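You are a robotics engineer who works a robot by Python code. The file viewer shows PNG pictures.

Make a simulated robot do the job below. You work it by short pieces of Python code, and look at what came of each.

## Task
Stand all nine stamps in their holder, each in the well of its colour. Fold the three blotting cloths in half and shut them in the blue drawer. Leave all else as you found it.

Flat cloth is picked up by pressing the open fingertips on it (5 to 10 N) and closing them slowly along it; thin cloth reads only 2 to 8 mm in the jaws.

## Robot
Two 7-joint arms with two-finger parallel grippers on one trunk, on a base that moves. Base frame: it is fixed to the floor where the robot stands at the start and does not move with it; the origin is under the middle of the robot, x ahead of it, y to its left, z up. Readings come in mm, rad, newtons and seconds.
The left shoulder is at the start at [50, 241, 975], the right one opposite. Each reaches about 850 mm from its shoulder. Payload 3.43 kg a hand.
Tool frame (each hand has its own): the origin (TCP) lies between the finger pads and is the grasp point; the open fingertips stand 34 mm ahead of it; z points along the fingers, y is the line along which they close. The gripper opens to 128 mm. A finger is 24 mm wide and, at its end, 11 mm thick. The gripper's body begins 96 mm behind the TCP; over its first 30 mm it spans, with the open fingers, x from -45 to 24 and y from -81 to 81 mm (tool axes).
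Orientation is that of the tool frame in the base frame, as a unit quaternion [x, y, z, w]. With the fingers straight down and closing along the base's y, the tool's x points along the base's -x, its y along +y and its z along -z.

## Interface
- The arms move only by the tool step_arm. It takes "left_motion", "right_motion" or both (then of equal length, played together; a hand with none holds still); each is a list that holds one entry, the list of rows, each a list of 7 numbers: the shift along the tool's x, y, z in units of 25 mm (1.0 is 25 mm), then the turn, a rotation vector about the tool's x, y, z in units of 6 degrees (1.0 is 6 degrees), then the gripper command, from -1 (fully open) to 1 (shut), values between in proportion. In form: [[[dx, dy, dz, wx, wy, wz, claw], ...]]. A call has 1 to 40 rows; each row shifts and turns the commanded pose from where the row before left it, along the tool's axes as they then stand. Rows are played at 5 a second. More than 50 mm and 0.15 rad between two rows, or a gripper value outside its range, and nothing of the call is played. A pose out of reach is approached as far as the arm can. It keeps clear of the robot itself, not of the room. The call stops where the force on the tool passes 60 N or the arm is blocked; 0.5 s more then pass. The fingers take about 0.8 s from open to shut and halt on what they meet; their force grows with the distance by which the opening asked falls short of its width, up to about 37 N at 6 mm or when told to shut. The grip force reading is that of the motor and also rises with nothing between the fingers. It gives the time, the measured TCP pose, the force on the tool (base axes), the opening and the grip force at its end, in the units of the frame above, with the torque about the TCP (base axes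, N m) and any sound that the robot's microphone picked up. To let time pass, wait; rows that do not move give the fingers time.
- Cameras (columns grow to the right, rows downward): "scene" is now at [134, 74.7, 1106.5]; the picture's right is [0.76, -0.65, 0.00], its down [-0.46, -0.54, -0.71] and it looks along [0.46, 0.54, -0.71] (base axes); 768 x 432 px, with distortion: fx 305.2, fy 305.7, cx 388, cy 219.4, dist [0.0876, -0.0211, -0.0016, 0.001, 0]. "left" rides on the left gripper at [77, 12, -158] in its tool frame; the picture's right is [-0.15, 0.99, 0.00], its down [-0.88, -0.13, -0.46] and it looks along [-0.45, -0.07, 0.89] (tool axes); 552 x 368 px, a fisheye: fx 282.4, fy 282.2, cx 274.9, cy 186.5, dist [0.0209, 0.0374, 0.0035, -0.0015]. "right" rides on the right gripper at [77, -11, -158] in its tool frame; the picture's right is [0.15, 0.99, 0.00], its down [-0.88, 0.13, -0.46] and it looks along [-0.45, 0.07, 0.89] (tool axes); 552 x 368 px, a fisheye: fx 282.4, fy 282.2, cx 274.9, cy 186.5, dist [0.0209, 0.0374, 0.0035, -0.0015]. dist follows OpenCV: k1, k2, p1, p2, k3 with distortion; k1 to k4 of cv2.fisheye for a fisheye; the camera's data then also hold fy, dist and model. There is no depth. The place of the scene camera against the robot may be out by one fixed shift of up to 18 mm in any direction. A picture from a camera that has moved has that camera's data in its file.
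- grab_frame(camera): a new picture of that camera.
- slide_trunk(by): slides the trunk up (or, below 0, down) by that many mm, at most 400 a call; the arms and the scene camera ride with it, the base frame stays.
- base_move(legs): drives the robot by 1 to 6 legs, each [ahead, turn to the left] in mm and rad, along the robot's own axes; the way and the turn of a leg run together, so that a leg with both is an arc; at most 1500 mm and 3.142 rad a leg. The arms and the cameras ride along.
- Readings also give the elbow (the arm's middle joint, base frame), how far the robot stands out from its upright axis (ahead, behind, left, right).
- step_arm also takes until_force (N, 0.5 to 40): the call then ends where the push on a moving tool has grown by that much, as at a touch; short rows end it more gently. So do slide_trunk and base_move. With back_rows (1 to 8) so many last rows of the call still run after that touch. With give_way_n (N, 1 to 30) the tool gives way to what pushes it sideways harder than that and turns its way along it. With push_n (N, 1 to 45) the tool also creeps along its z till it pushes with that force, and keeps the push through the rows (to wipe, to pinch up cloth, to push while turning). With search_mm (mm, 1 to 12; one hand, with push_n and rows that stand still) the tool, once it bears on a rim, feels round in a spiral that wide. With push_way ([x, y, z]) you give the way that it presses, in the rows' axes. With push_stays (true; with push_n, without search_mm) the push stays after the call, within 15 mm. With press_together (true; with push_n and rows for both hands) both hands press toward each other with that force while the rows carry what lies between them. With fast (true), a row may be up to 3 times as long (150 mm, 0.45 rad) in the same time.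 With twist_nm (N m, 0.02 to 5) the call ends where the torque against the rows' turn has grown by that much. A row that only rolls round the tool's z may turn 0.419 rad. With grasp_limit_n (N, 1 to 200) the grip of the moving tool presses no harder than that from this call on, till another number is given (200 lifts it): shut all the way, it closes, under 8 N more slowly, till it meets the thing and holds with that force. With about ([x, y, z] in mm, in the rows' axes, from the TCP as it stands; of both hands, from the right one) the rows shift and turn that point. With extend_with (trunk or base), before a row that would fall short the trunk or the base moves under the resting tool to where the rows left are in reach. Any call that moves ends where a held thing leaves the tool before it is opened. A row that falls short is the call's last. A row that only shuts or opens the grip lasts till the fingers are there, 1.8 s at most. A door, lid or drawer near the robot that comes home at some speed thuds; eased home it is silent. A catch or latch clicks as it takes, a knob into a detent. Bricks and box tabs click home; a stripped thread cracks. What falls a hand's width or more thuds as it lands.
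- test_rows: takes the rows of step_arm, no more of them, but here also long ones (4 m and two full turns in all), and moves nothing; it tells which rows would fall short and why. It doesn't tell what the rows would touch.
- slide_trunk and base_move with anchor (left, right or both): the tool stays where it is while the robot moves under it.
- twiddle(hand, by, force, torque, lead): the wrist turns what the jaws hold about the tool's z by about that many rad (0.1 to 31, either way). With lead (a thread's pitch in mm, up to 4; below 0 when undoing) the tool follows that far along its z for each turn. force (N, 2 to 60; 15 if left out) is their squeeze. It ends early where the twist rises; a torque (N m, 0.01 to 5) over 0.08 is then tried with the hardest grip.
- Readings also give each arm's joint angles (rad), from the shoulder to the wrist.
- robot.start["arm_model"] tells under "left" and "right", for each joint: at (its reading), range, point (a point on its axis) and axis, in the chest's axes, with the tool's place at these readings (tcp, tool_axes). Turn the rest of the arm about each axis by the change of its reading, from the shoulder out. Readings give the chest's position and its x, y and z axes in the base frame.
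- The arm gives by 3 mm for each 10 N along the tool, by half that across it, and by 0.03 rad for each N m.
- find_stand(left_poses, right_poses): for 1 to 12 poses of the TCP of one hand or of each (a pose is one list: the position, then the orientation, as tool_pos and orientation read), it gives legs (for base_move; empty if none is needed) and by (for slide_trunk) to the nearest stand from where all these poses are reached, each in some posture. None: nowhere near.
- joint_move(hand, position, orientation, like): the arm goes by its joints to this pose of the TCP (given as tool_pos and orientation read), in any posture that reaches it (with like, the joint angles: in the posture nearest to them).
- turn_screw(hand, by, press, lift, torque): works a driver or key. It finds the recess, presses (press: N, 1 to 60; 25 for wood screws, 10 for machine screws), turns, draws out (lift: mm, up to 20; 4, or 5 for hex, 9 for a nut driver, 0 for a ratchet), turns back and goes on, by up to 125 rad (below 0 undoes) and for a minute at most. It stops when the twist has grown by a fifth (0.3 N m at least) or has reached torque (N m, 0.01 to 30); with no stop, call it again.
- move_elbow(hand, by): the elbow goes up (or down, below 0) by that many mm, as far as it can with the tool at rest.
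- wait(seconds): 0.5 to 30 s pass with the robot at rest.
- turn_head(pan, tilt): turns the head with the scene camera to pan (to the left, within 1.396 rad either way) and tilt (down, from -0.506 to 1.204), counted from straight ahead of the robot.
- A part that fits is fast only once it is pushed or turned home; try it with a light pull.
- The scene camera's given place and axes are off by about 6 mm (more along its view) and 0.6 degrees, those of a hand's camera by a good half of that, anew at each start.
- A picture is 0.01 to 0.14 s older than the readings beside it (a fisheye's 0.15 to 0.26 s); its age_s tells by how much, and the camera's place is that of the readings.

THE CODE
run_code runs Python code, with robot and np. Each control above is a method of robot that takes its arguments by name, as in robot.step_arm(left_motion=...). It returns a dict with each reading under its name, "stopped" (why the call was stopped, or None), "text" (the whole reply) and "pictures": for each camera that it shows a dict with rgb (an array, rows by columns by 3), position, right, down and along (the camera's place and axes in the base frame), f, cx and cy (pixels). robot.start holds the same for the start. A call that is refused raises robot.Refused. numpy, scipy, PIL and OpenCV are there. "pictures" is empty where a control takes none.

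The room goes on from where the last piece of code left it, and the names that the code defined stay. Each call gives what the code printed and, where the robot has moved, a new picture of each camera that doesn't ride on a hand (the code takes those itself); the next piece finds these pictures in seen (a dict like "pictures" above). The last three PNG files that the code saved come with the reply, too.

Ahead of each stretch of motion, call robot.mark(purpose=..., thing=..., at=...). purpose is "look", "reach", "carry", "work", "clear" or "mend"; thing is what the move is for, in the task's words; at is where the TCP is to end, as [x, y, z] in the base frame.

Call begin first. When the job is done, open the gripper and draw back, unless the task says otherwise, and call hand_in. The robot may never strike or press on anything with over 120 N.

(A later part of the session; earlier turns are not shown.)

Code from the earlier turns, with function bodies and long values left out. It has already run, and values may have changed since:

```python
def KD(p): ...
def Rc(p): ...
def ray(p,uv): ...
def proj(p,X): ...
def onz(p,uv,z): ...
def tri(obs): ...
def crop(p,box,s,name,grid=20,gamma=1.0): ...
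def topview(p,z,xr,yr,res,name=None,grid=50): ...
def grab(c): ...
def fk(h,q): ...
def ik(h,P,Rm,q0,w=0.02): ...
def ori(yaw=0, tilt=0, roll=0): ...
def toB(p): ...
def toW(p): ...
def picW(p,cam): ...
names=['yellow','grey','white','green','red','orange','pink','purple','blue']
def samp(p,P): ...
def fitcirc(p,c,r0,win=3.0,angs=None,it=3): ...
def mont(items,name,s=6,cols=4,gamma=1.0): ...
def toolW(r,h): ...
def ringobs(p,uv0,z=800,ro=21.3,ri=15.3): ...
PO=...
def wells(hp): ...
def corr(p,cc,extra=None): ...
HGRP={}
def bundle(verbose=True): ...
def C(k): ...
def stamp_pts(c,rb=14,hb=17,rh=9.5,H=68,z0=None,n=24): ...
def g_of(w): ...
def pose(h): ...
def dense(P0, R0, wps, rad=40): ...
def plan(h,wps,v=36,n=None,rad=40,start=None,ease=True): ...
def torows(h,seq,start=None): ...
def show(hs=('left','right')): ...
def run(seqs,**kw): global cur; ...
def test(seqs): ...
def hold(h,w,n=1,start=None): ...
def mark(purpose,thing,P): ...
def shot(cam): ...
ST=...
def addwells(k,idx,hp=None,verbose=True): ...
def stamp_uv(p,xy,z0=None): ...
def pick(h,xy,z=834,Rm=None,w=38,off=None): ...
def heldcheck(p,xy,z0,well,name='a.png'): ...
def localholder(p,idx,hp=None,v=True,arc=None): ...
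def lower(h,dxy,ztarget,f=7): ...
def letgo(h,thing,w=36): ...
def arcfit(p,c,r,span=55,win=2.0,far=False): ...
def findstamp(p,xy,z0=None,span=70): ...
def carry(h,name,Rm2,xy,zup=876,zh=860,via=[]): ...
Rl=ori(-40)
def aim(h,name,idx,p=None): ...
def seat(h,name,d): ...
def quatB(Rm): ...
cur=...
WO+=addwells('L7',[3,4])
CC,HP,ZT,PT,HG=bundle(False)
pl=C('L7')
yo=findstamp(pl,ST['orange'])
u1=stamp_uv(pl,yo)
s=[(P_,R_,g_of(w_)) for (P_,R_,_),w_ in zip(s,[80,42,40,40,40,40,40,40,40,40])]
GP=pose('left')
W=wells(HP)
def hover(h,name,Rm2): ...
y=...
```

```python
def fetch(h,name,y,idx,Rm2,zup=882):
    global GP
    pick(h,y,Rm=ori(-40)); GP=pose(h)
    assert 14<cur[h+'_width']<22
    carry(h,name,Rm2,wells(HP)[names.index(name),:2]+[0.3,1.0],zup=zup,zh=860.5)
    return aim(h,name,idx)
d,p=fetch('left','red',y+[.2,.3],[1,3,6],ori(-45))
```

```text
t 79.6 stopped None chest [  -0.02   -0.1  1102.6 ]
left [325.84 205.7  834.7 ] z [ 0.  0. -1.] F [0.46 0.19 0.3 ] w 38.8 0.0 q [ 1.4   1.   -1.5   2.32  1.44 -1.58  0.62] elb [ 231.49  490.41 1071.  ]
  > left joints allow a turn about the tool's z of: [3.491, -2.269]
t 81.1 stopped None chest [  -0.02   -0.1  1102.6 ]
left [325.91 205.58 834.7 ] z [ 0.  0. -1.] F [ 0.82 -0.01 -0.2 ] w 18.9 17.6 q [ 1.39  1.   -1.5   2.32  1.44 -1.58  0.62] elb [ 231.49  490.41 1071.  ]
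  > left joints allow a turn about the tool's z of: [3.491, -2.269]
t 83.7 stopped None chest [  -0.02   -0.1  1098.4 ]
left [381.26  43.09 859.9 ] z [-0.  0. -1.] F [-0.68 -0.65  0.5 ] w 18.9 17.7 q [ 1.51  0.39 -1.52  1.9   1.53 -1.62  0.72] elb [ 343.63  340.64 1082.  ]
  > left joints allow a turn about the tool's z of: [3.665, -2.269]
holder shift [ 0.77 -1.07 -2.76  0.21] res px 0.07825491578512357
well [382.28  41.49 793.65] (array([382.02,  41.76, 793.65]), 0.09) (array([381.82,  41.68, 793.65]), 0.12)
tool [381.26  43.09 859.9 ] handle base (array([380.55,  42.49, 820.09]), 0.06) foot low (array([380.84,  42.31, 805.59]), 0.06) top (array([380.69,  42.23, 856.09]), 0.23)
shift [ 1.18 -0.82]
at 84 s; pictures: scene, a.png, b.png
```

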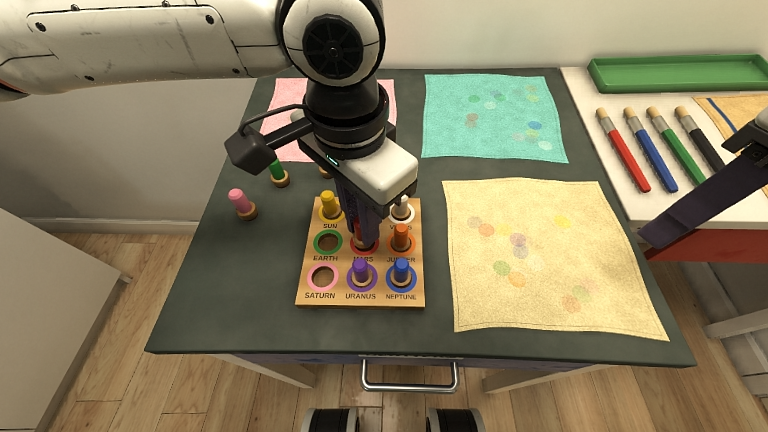

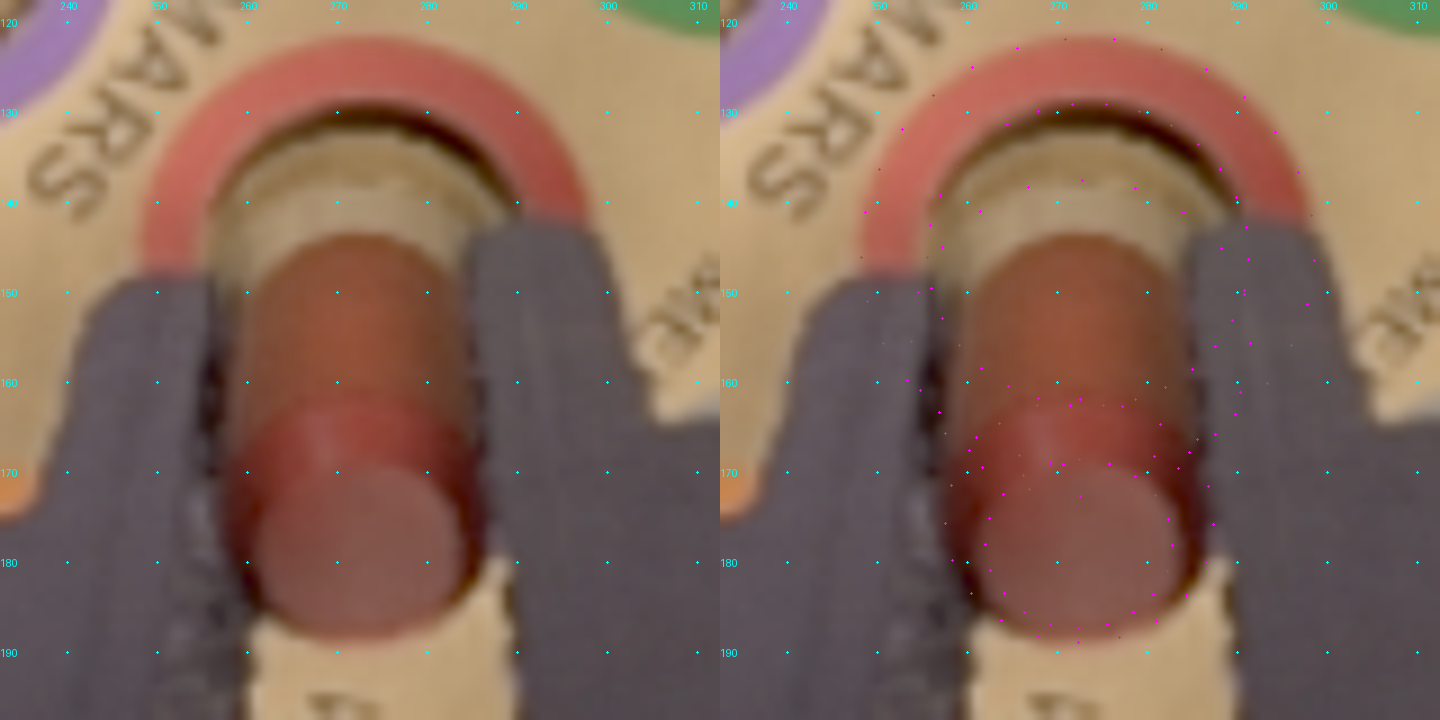

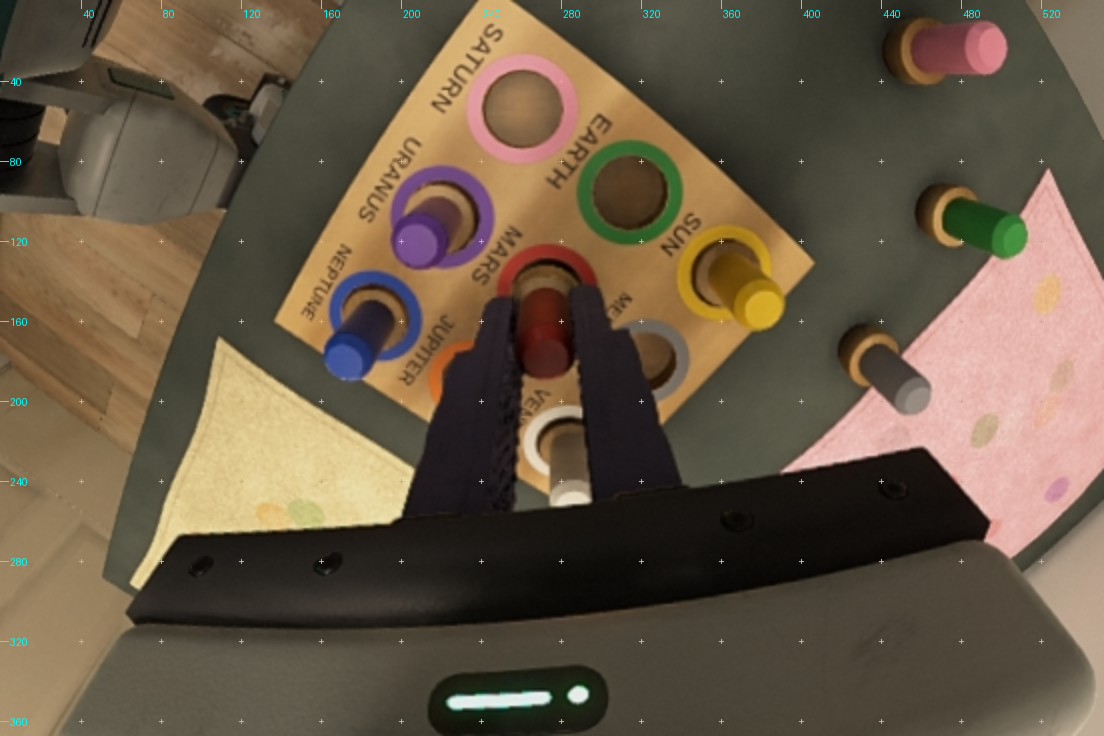

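```python
if seat('left','red',[0.8,-0.4]):
    y=hover('left','grey',ori(-40))
```

```text
t 85.7 stopped stopped in row 6 (left hand): the force on the tool changed by as much as was asked; the commanded pose now lies on the row's line, as far along as the tool got chest [  -0.02   -0.1  1098.3 ]
left [382.53  43.18 840.5 ] z [-0.  0. -1.] F [-0.59 -0.67  0.9 ] w 18.9 17.1 q [ 1.48  0.39 -1.54  1.9   1.49 -1.59  0.72] elb [ 342.66  340.89 1072.  ]
  > left joints allow a turn about the tool's z of: [3.665, -2.269]
  > stopped in row 6 (left hand): the force on the tool changed by as much as was asked; the commanded pose now lies on the row's line, as far along as the tool got
dz 5.7999999999999545
t 86.4 stopped None chest [  -0.02   -0.1  1098.4 ]
left [382.43  43.2  840.5 ] z [-0.  0. -1.] F [-0.9 -0.7  0.4] w 35.7 0.0 q [ 1.48  0.39 -1.54  1.9   1.49 -1.59  0.72] elb [ 342.66  340.89 1072.  ]
  > left joints allow a turn about the tool's z of: [3.665, -2.269]
t 88.9 stopped None chest [  -0.12   -0.07 1098.9 ]
left [531.81 113.4  880.8 ] z [ 0.  0. -1.] F [ 1.48 -0.28 -0.5 ] w 39.9 0.0 q [ 1.55  0.41 -1.48  1.36  1.53 -1.65  0.26] elb [ 342.69  345.01 1095.  ]
  > left joints allow a turn about the tool's z of: [3.142, -2.793]
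handle base [531.87 113.46] 0.07 top [533.23 113.45] 0.17
handle base [531.87 113.46] 0.07 top [533.23 113.45] 0.17
at 89 s; pictures: scene, c.png, a.png
```

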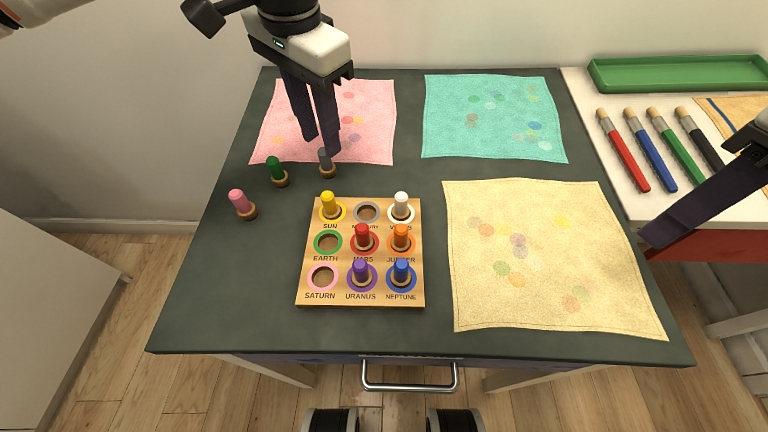

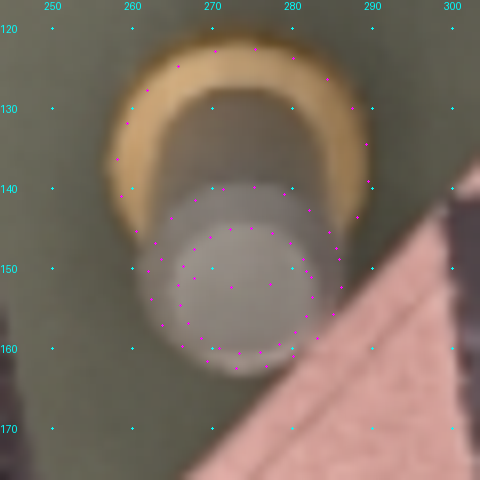

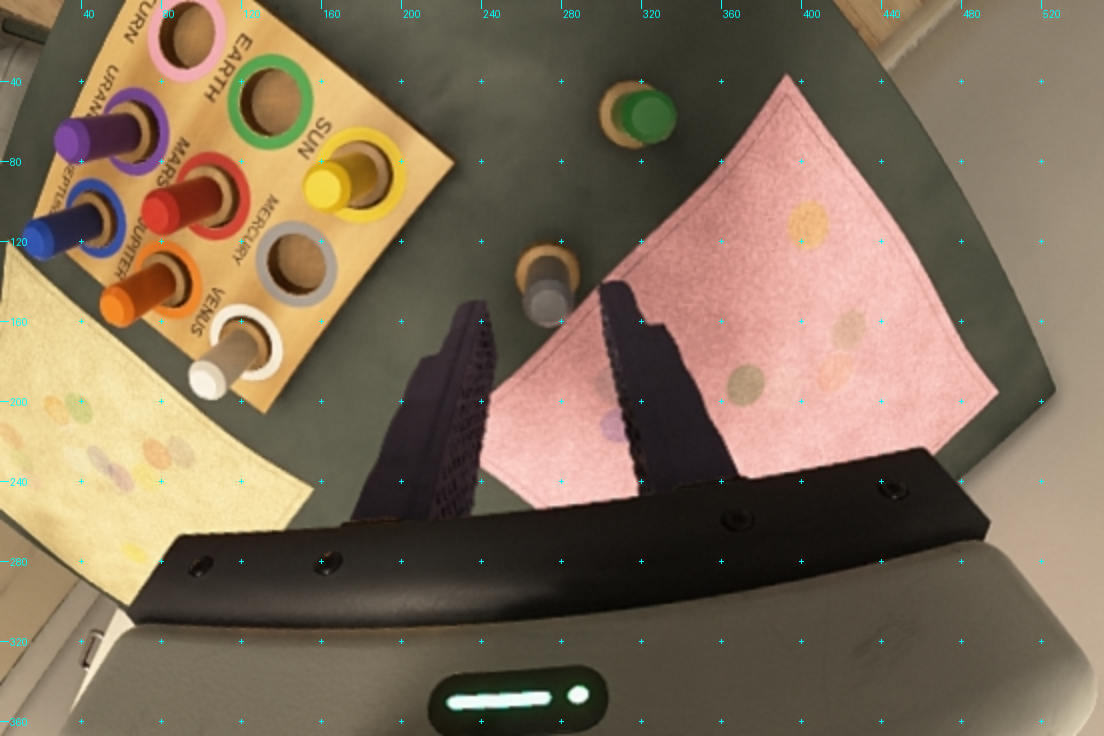

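```python
d,p=fetch('left','grey',np.array([532.2,113.5]),[3,6],ori(-45),zup=886)
```

```text
t 90.3 stopped None chest [  -0.02   -0.1  1098.9 ]
left [531.83 113.09 834.2 ] z [ 0. -0. -1.] F [-0.81 -1.55 -1.5 ] w 39.9 0.0 q [ 1.47  0.41 -1.51  1.36  1.48 -1.57  0.26] elb [ 341.    346.48 1071.  ]
  > left joints allow a turn about the tool's z of: [3.142, -2.793]
t 91.6 stopped None chest [  -0.02   -0.1  1098.9 ]
left [531.86 113.18 834.  ] z [ 0. -0. -1.] F [-1.01 -1.5  -1.6 ] w 18.9 14.2 q [ 1.47  0.41 -1.51  1.36  1.48 -1.57  0.26] elb [ 341.    346.48 1071.  ]
  > left joints allow a turn about the tool's z of: [3.142, -2.793]
t 93.8 stopped None chest [  -0.02   -0.1  1099.1 ]
left [435.81  42.75 860.7 ] z [-0. -0. -1.] F [-1.87 -0.03  0.6 ] w 18.5 18.3 q [ 1.51  0.35 -1.5   1.7   1.52 -1.62  0.55] elb [ 347.19  330.42 1082.  ]
  > left joints allow a turn about the tool's z of: [3.491, -2.443]
holder shift [ 1.38 -0.82 -1.19  0.11] res px 0.10599537042600106
well [436.92  40.51 795.22] (array([436.28,  41.09, 795.22]), 0.12) (array([436.31,  41.05, 795.22]), 0.11)
tool [435.81  42.75 860.7 ] handle base (array([435.19,  42.05, 821.59]), 0.07) foot low (array([435.33,  41.76, 807.09]), 0.08) top (array([436.34,  42.01, 857.59]), 0.41)
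shift [ 0.97 -1.01]
at 94 s; pictures: scene, a.png, b.png
```

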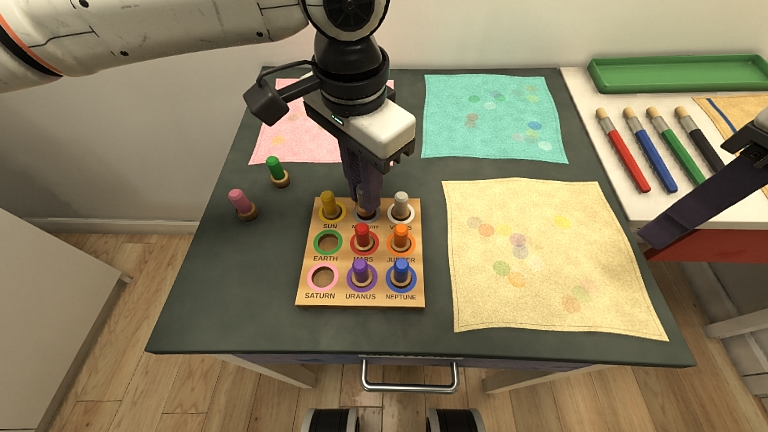

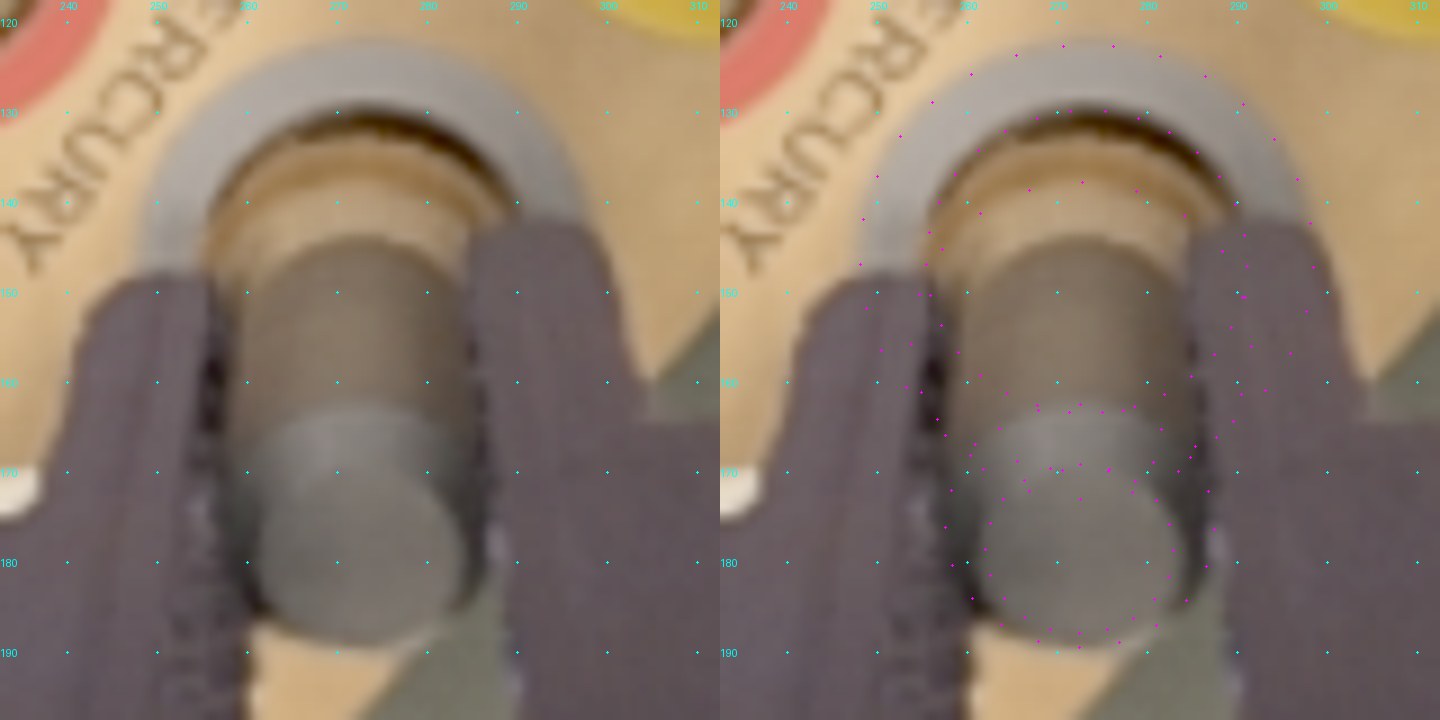

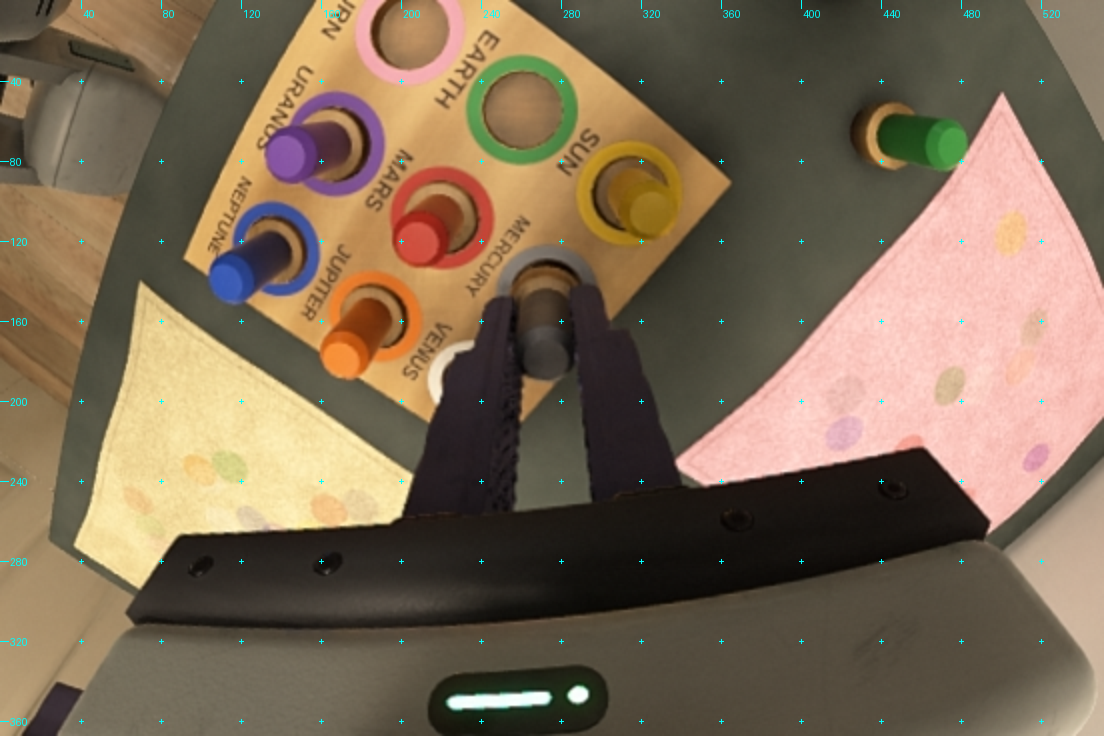

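```python
def fetch(h,name,y,idx,Rm2,zup=882,via=[]):
    global GP
    pick(h,y,Rm=ori(-40)); GP=pose(h)
    assert 14<cur[h+'_width']<22
    carry(h,name,Rm2,wells(HP)[names.index(name),:2]+[0.6,0.5],zup=zup,zh=860.5,via=via)
    return aim(h,name,idx)
if seat('left','grey',[0.8,-0.7]):
    ST['green']=np.array([510.8,191.]); y=hover('left','green',ori(-40))
    assert np.linalg.norm(y-ST['green'])<3
    d,p=fetch('left','green',y,[6],ori(-45),zup=886,via=[([418,140,886],ori(-43))])
```

```text
t 96.0 stopped stopped in row 7 (left hand): the force on the tool changed by as much as was asked; the commanded pose now lies on the row's line, as far along as the tool got chest [  -0.02   -0.1  1099.  ]
left [436.51  42.26 840.1 ] z [-0. -0. -1.] F [-1.51 -0.64  0.9 ] w 18.5 18.4 q [ 1.47  0.35 -1.52  1.69  1.48 -1.59  0.55] elb [ 346.94  329.46 1071.  ]
  > left joints allow a turn about the tool's z of: [3.491, -2.443]
  > stopped in row 7 (left hand): the force on the tool changed by as much as was asked; the commanded pose now lies on the row's line, as far along as the tool got
dz 6.100000000000023
t 96.7 stopped None chest [  -0.02   -0.1  1099.  ]
left [436.48  42.16 840.  ] z [-0. -0. -1.] F [-1.51 -0.64  0.1 ] w 35.7 0.1 q [ 1.47  0.35 -1.52  1.69  1.48 -1.59  0.55] elb [ 346.94  329.46 1071.  ]
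  > left joints allow a turn about the tool's z of: [3.491, -2.443]
t 99.2 stopped None chest [  -0.15   -0.17 1100.  ]
left [511.59 191.12 880.6 ] z [-0.    0.01 -1.  ] F [ 0.32 -1.94 -0.4 ] w 41.6 0.0 q [ 1.52  0.64 -1.45  1.54  1.53 -1.67  0.19] elb [ 309.96  410.26 1090.  ]
  > left joints allow a turn about the tool's z of: [3.142, -2.793]
handle base [510.8  191.19] 0.05 top [511.61 191.48] 0.13
handle base [510.8  191.19] 0.05 top [511.61 191.48] 0.13
t 100.6 stopped None chest [  -0.02   -0.1  1100.  ]
left [511.71 190.78 834.2 ] z [-0.01 -0.   -1.  ] F [-0.08 -0.7   0.9 ] w 38.8 0.0 q [ 1.44  0.65 -1.48  1.54  1.47 -1.58  0.19] elb [ 307.3   411.98 1068.  ]
  > left joints allow a turn about the tool's z of: [3.142, -2.793]
t 101.9 stopped None chest [  -0.02   -0.1  1100.  ]
left [511.3  190.78 834.1 ] z [ 0.01 -0.   -1.  ] F [ 0.82 -0.83  0.9 ] w 18.9 17.8 q [ 1.44  0.65 -1.48  1.55  1.46 -1.58  0.2 ] elb [ 306.58  413.2  1068.  ]
  > left joints allow a turn about the tool's z of: [3.142, -2.793]
t 104.3 stopped None chest [  -0.02   -0.1  1098.9 ]
left [383.47  97.26 861.5 ] z [-0.01 -0.01 -1.  ] F [-0.   -0.41  1.2 ] w 18.9 17.7 q [ 1.48  0.57 -1.48  2.    1.53 -1.64  0.64] elb [ 320.48  391.02 1077.  ]
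  > left joints allow a turn about the tool's z of: [3.491, -2.269]
holder shift [ 0.76 -0.13  0.    0.  ] res px 4.2081182982656173e-10
well [383.59  96.45 796.41] (array([383.02,  96.65, 796.41]), 0.03) (array([382.77,  96.63, 796.41]), 0.08)
tool [383.47  97.26 861.5 ] handle base (array([382.15,  96.85, 822.29]), 0.03) foot low (array([382.03,  96.59, 807.79]), 0.11) top (array([382.64,  96.72, 858.29]), 0.14)
shift [ 0.87 -0.22]
at 104 s; pictures: scene, c.png, a.png, b.png
```

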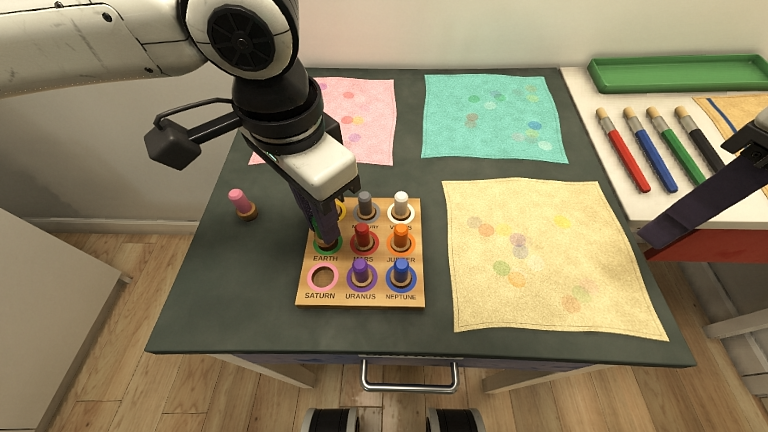

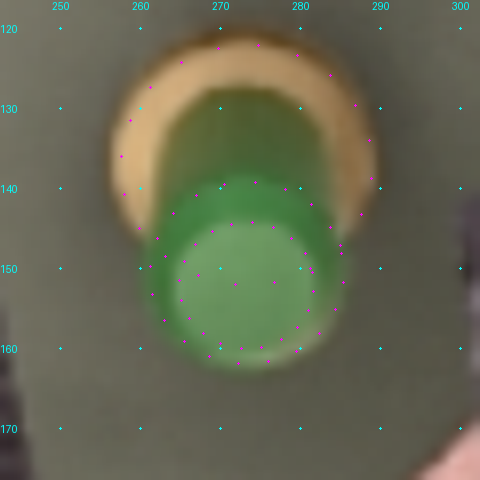

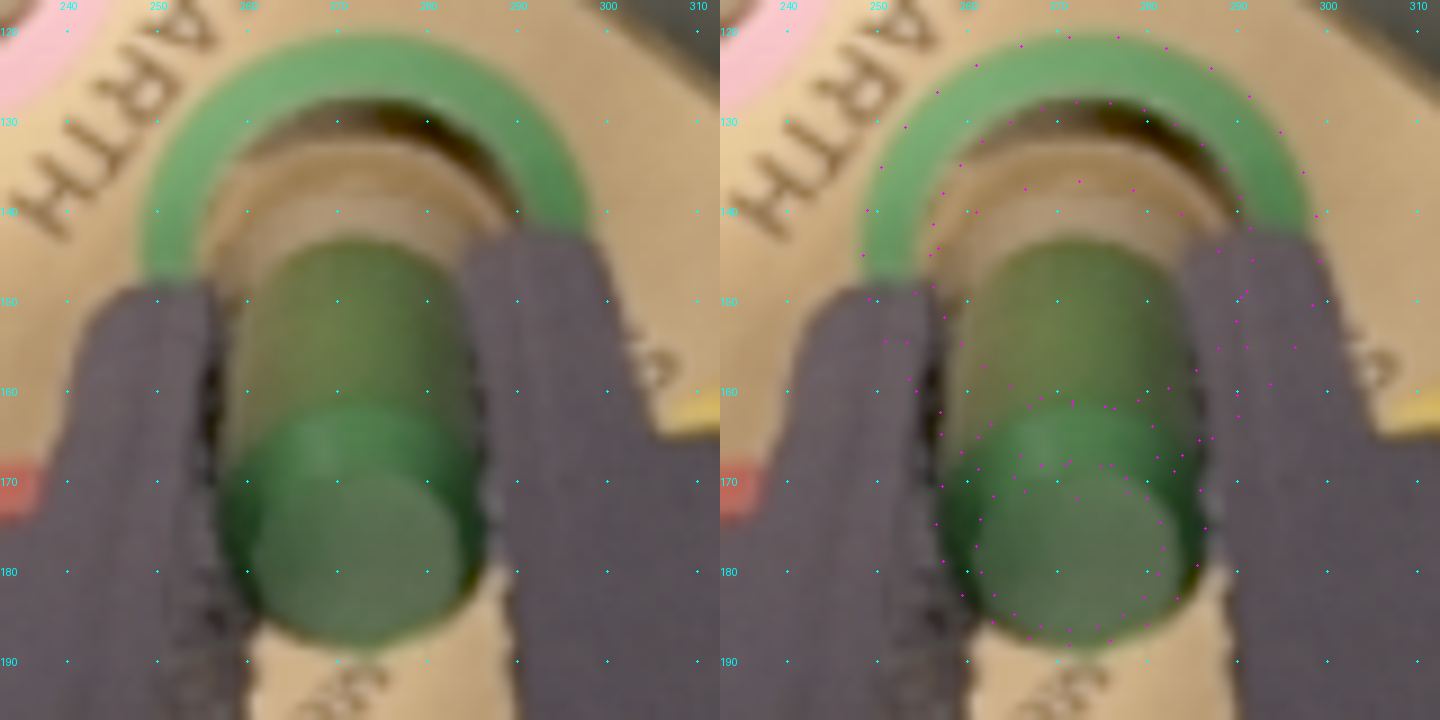

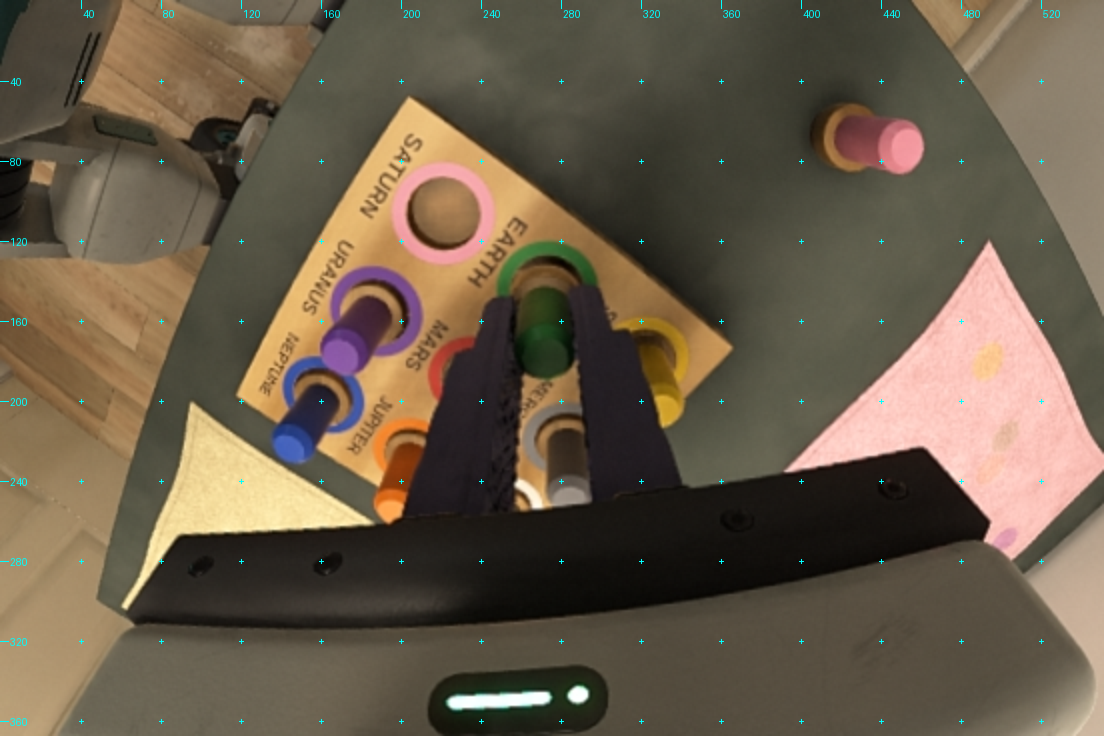

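```python
if seat('left','green',[0.7,0.1]):
    y=hover('left','pink',ori(-40))
    assert np.linalg.norm(y-ST['pink'])<3.5
    d,p=fetch('left','pink',y,[],ori(-45),zup=886,via=[([355,145,886],ori(-43))])
```

```text
t 106.5 stopped stopped in row 7 (left hand): the force on the tool changed by as much as was asked; the commanded pose now lies on the row's line, as far along as the tool got chest [  -0.02   -0.1  1098.8 ]
left [384.68  97.15 840.2 ] z [-0.01 -0.01 -1.  ] F [-0.92 -0.38  0.7 ] w 18.9 17.8 q [ 1.45  0.57 -1.5   1.99  1.48 -1.61  0.63] elb [ 319.51  391.27 1066.  ]
  > left joints allow a turn about the tool's z of: [3.491, -2.443]
  > stopped in row 7 (left hand): the force on the tool changed by as much as was asked; the commanded pose now lies on the row's line, as far along as the tool got
dz 6.100000000000023
t 107.4 stopped None chest [  -0.02   -0.1  1098.9 ]
left [384.71  97.25 840.2 ] z [-0.01 -0.01 -1.  ] F [-1.24 -0.4   0.1 ] w 35.7 0.1 q [ 1.45  0.57 -1.5   1.99  1.48 -1.61  0.63] elb [ 319.51  391.27 1066.  ]
  > left joints allow a turn about the tool's z of: [3.491, -2.443]
t 109.6 stopped None chest [  -0.02   -0.1  1098.1 ]
left [443.86 231.22 881.5 ] z [ 0.  0. -1.] F [ 1.32 -1.68 -0.7 ] w 41.6 0.0 q [ 1.51  0.89 -1.43  1.87  1.56 -1.67  0.28] elb [ 261.79  468.13 1088.  ]
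  > left joints allow a turn about the tool's z of: [3.142, -2.618]
handle base [443.24 230.57] 0.09 top [443.52 230.46] 0.08
handle base [443.24 230.57] 0.1 top [443.52 230.46] 0.08
t 111.0 stopped None chest [  -0.02   -0.1  1098.1 ]
left [443.37 230.11 834.2 ] z [ 0.  0. -1.] F [-0.96 -1.3   0.9 ] w 38.8 0.1 q [ 1.42  0.88 -1.47  1.87  1.47 -1.59  0.28] elb [ 259.7   467.64 1068.  ]
  > left joints allow a turn about the tool's z of: [3.142, -2.618]
t 112.5 stopped None chest [  -0.02   -0.1  1098.1 ]
left [443.59 230.15 834.  ] z [ 0.  0. -1.] F [-1.08 -1.37  1.  ] w 18.5 17.6 q [ 1.42  0.88 -1.47  1.87  1.47 -1.59  0.28] elb [ 259.7   467.64 1068.  ]
  > left joints allow a turn about the tool's z of: [3.142, -2.618]
t 115.2 stopped None chest [   0.    0. 1099.]
left [329.18  98.57 860.6 ] z [ 0. -0. -1.] F [-0.39 -0.72  0.5 ] w 18.5 18.1 q [ 1.47  0.6  -1.48  2.2   1.52 -1.65  0.81] elb [ 316.17  398.33 1074.  ]
  > left joints allow a turn about the tool's z of: [3.665, -2.094]
well [328.81  97.91 796.41] (array([329.61,  97.68, 796.41]), 0.1) (array([329.48,  97.88, 796.41]), 0.08)
tool [329.18  98.57 860.6 ] handle base (array([329.69,  99.46, 821.49]), 0.46) foot low (array([328.84,  97.42, 806.99]), 0.06) top (array([329.22,  98.43, 857.49]), 0.43)
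shift [ 0.3  -0.69]
at 115 s; pictures: scene, c.png, a.png, b.png
```

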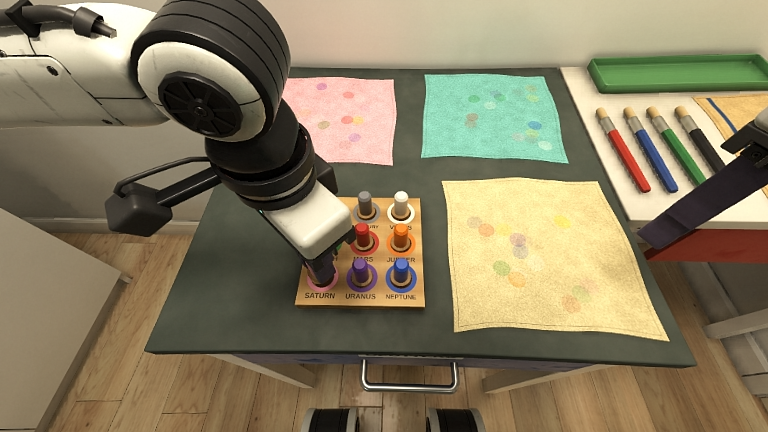

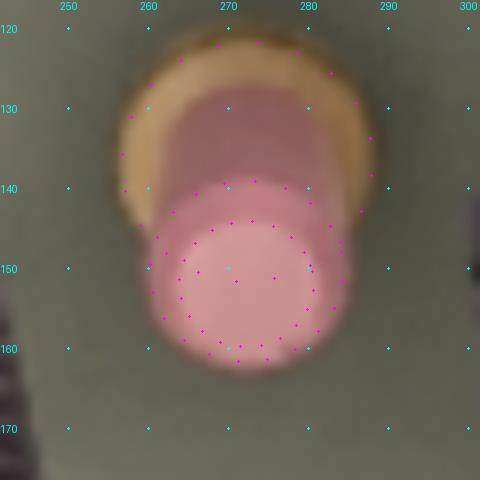

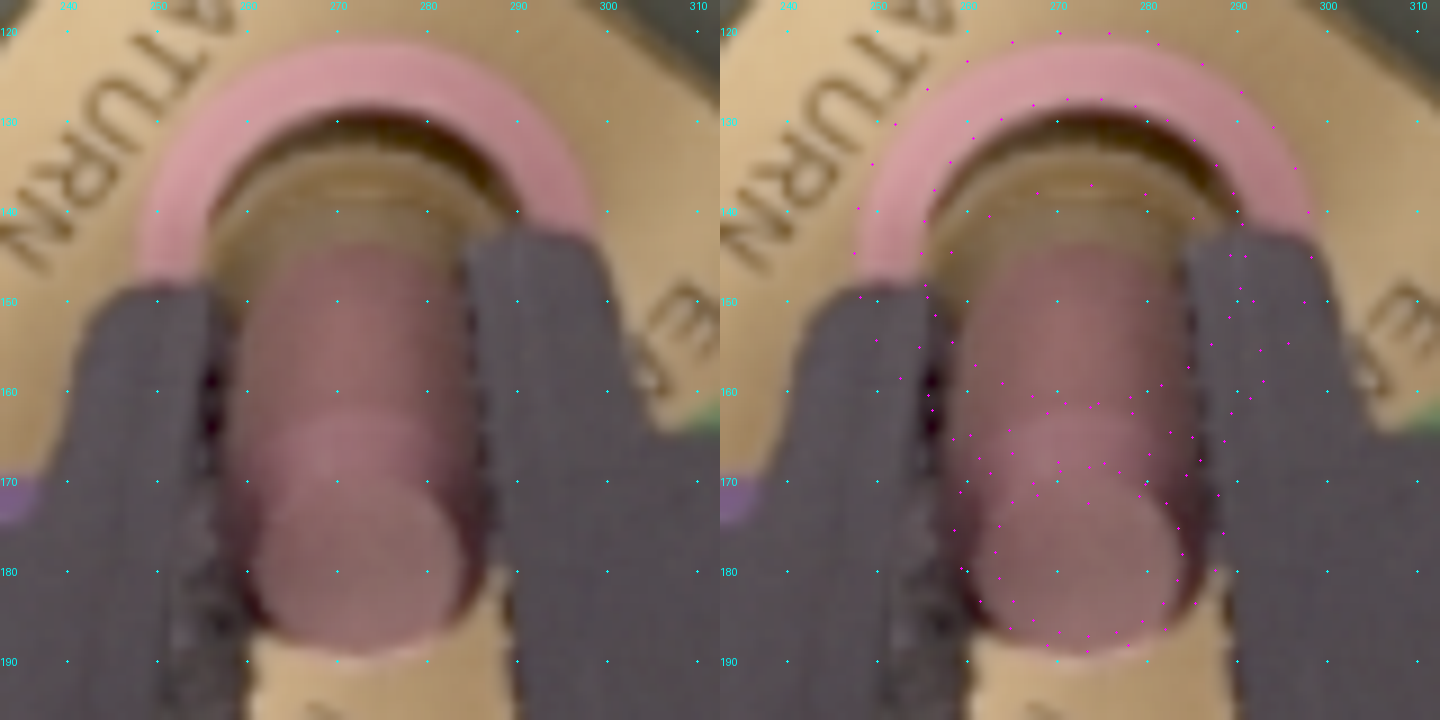

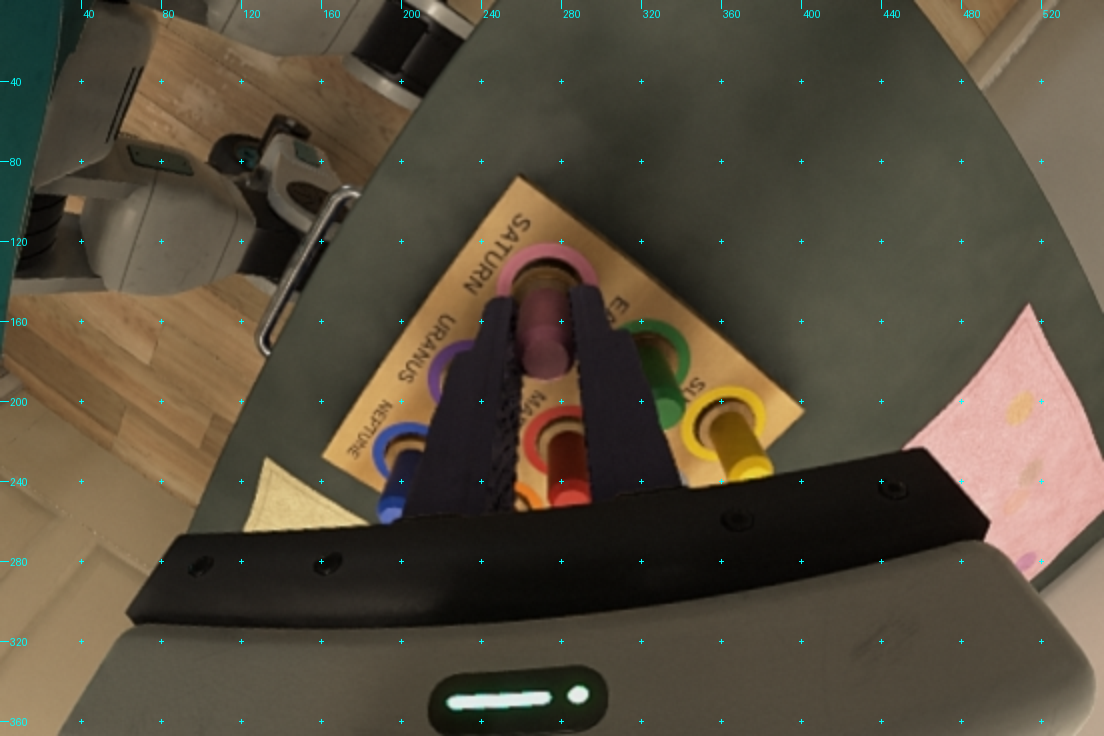

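```python
seat('left','pink',[0.8,0.0])
B3=corr(shot('left'),CC); B4=corr(shot('right'),CC); S=corr(shot('scene'),CC)
crop(B3,(0,0,230,230),5,'a.png',grid=20,gamma=.6); crop(B4,(0,60,230,290),5,'b.png',grid=20,gamma=.6); crop(C('L7'),(0,0,230,230),5,'c.png',grid=20,gamma=.6)
```

```text
t 117.2 stopped stopped in row 7 (left hand): the force on the tool changed by as much as was asked; the commanded pose now lies on the row's line, as far along as the tool got chest [  -0.02   -0.1  1099.  ]
left [330.34  98.68 840.  ] z [-0. -0. -1.] F [ 0.34 -0.29  2.6 ] w 18.5 17.6 q [ 1.43  0.6  -1.51  2.19  1.47 -1.62  0.8 ] elb [ 315.2   398.58 1063.  ]
  > left joints allow a turn about the tool's z of: [3.665, -2.269]
  > stopped in row 7 (left hand): the force on the tool changed by as much as was asked; the commanded pose now lies on the row's line, as far along as the tool got
dz 6.0
t 117.8 stopped None chest [  -0.02   -0.1  1099.  ]
left [330.24  98.71 839.9 ] z [-0. -0. -1.] F [ 0.24 -0.27  2.3 ] w 35.7 0.0 q [ 1.43  0.6  -1.51  2.19  1.47 -1.62  0.8 ] elb [ 315.2   398.58 1063.  ]
  > left joints allow a turn about the tool's z of: [3.665, -2.269]
at 118 s; pictures: scene, a.png, b.png, c.png
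```

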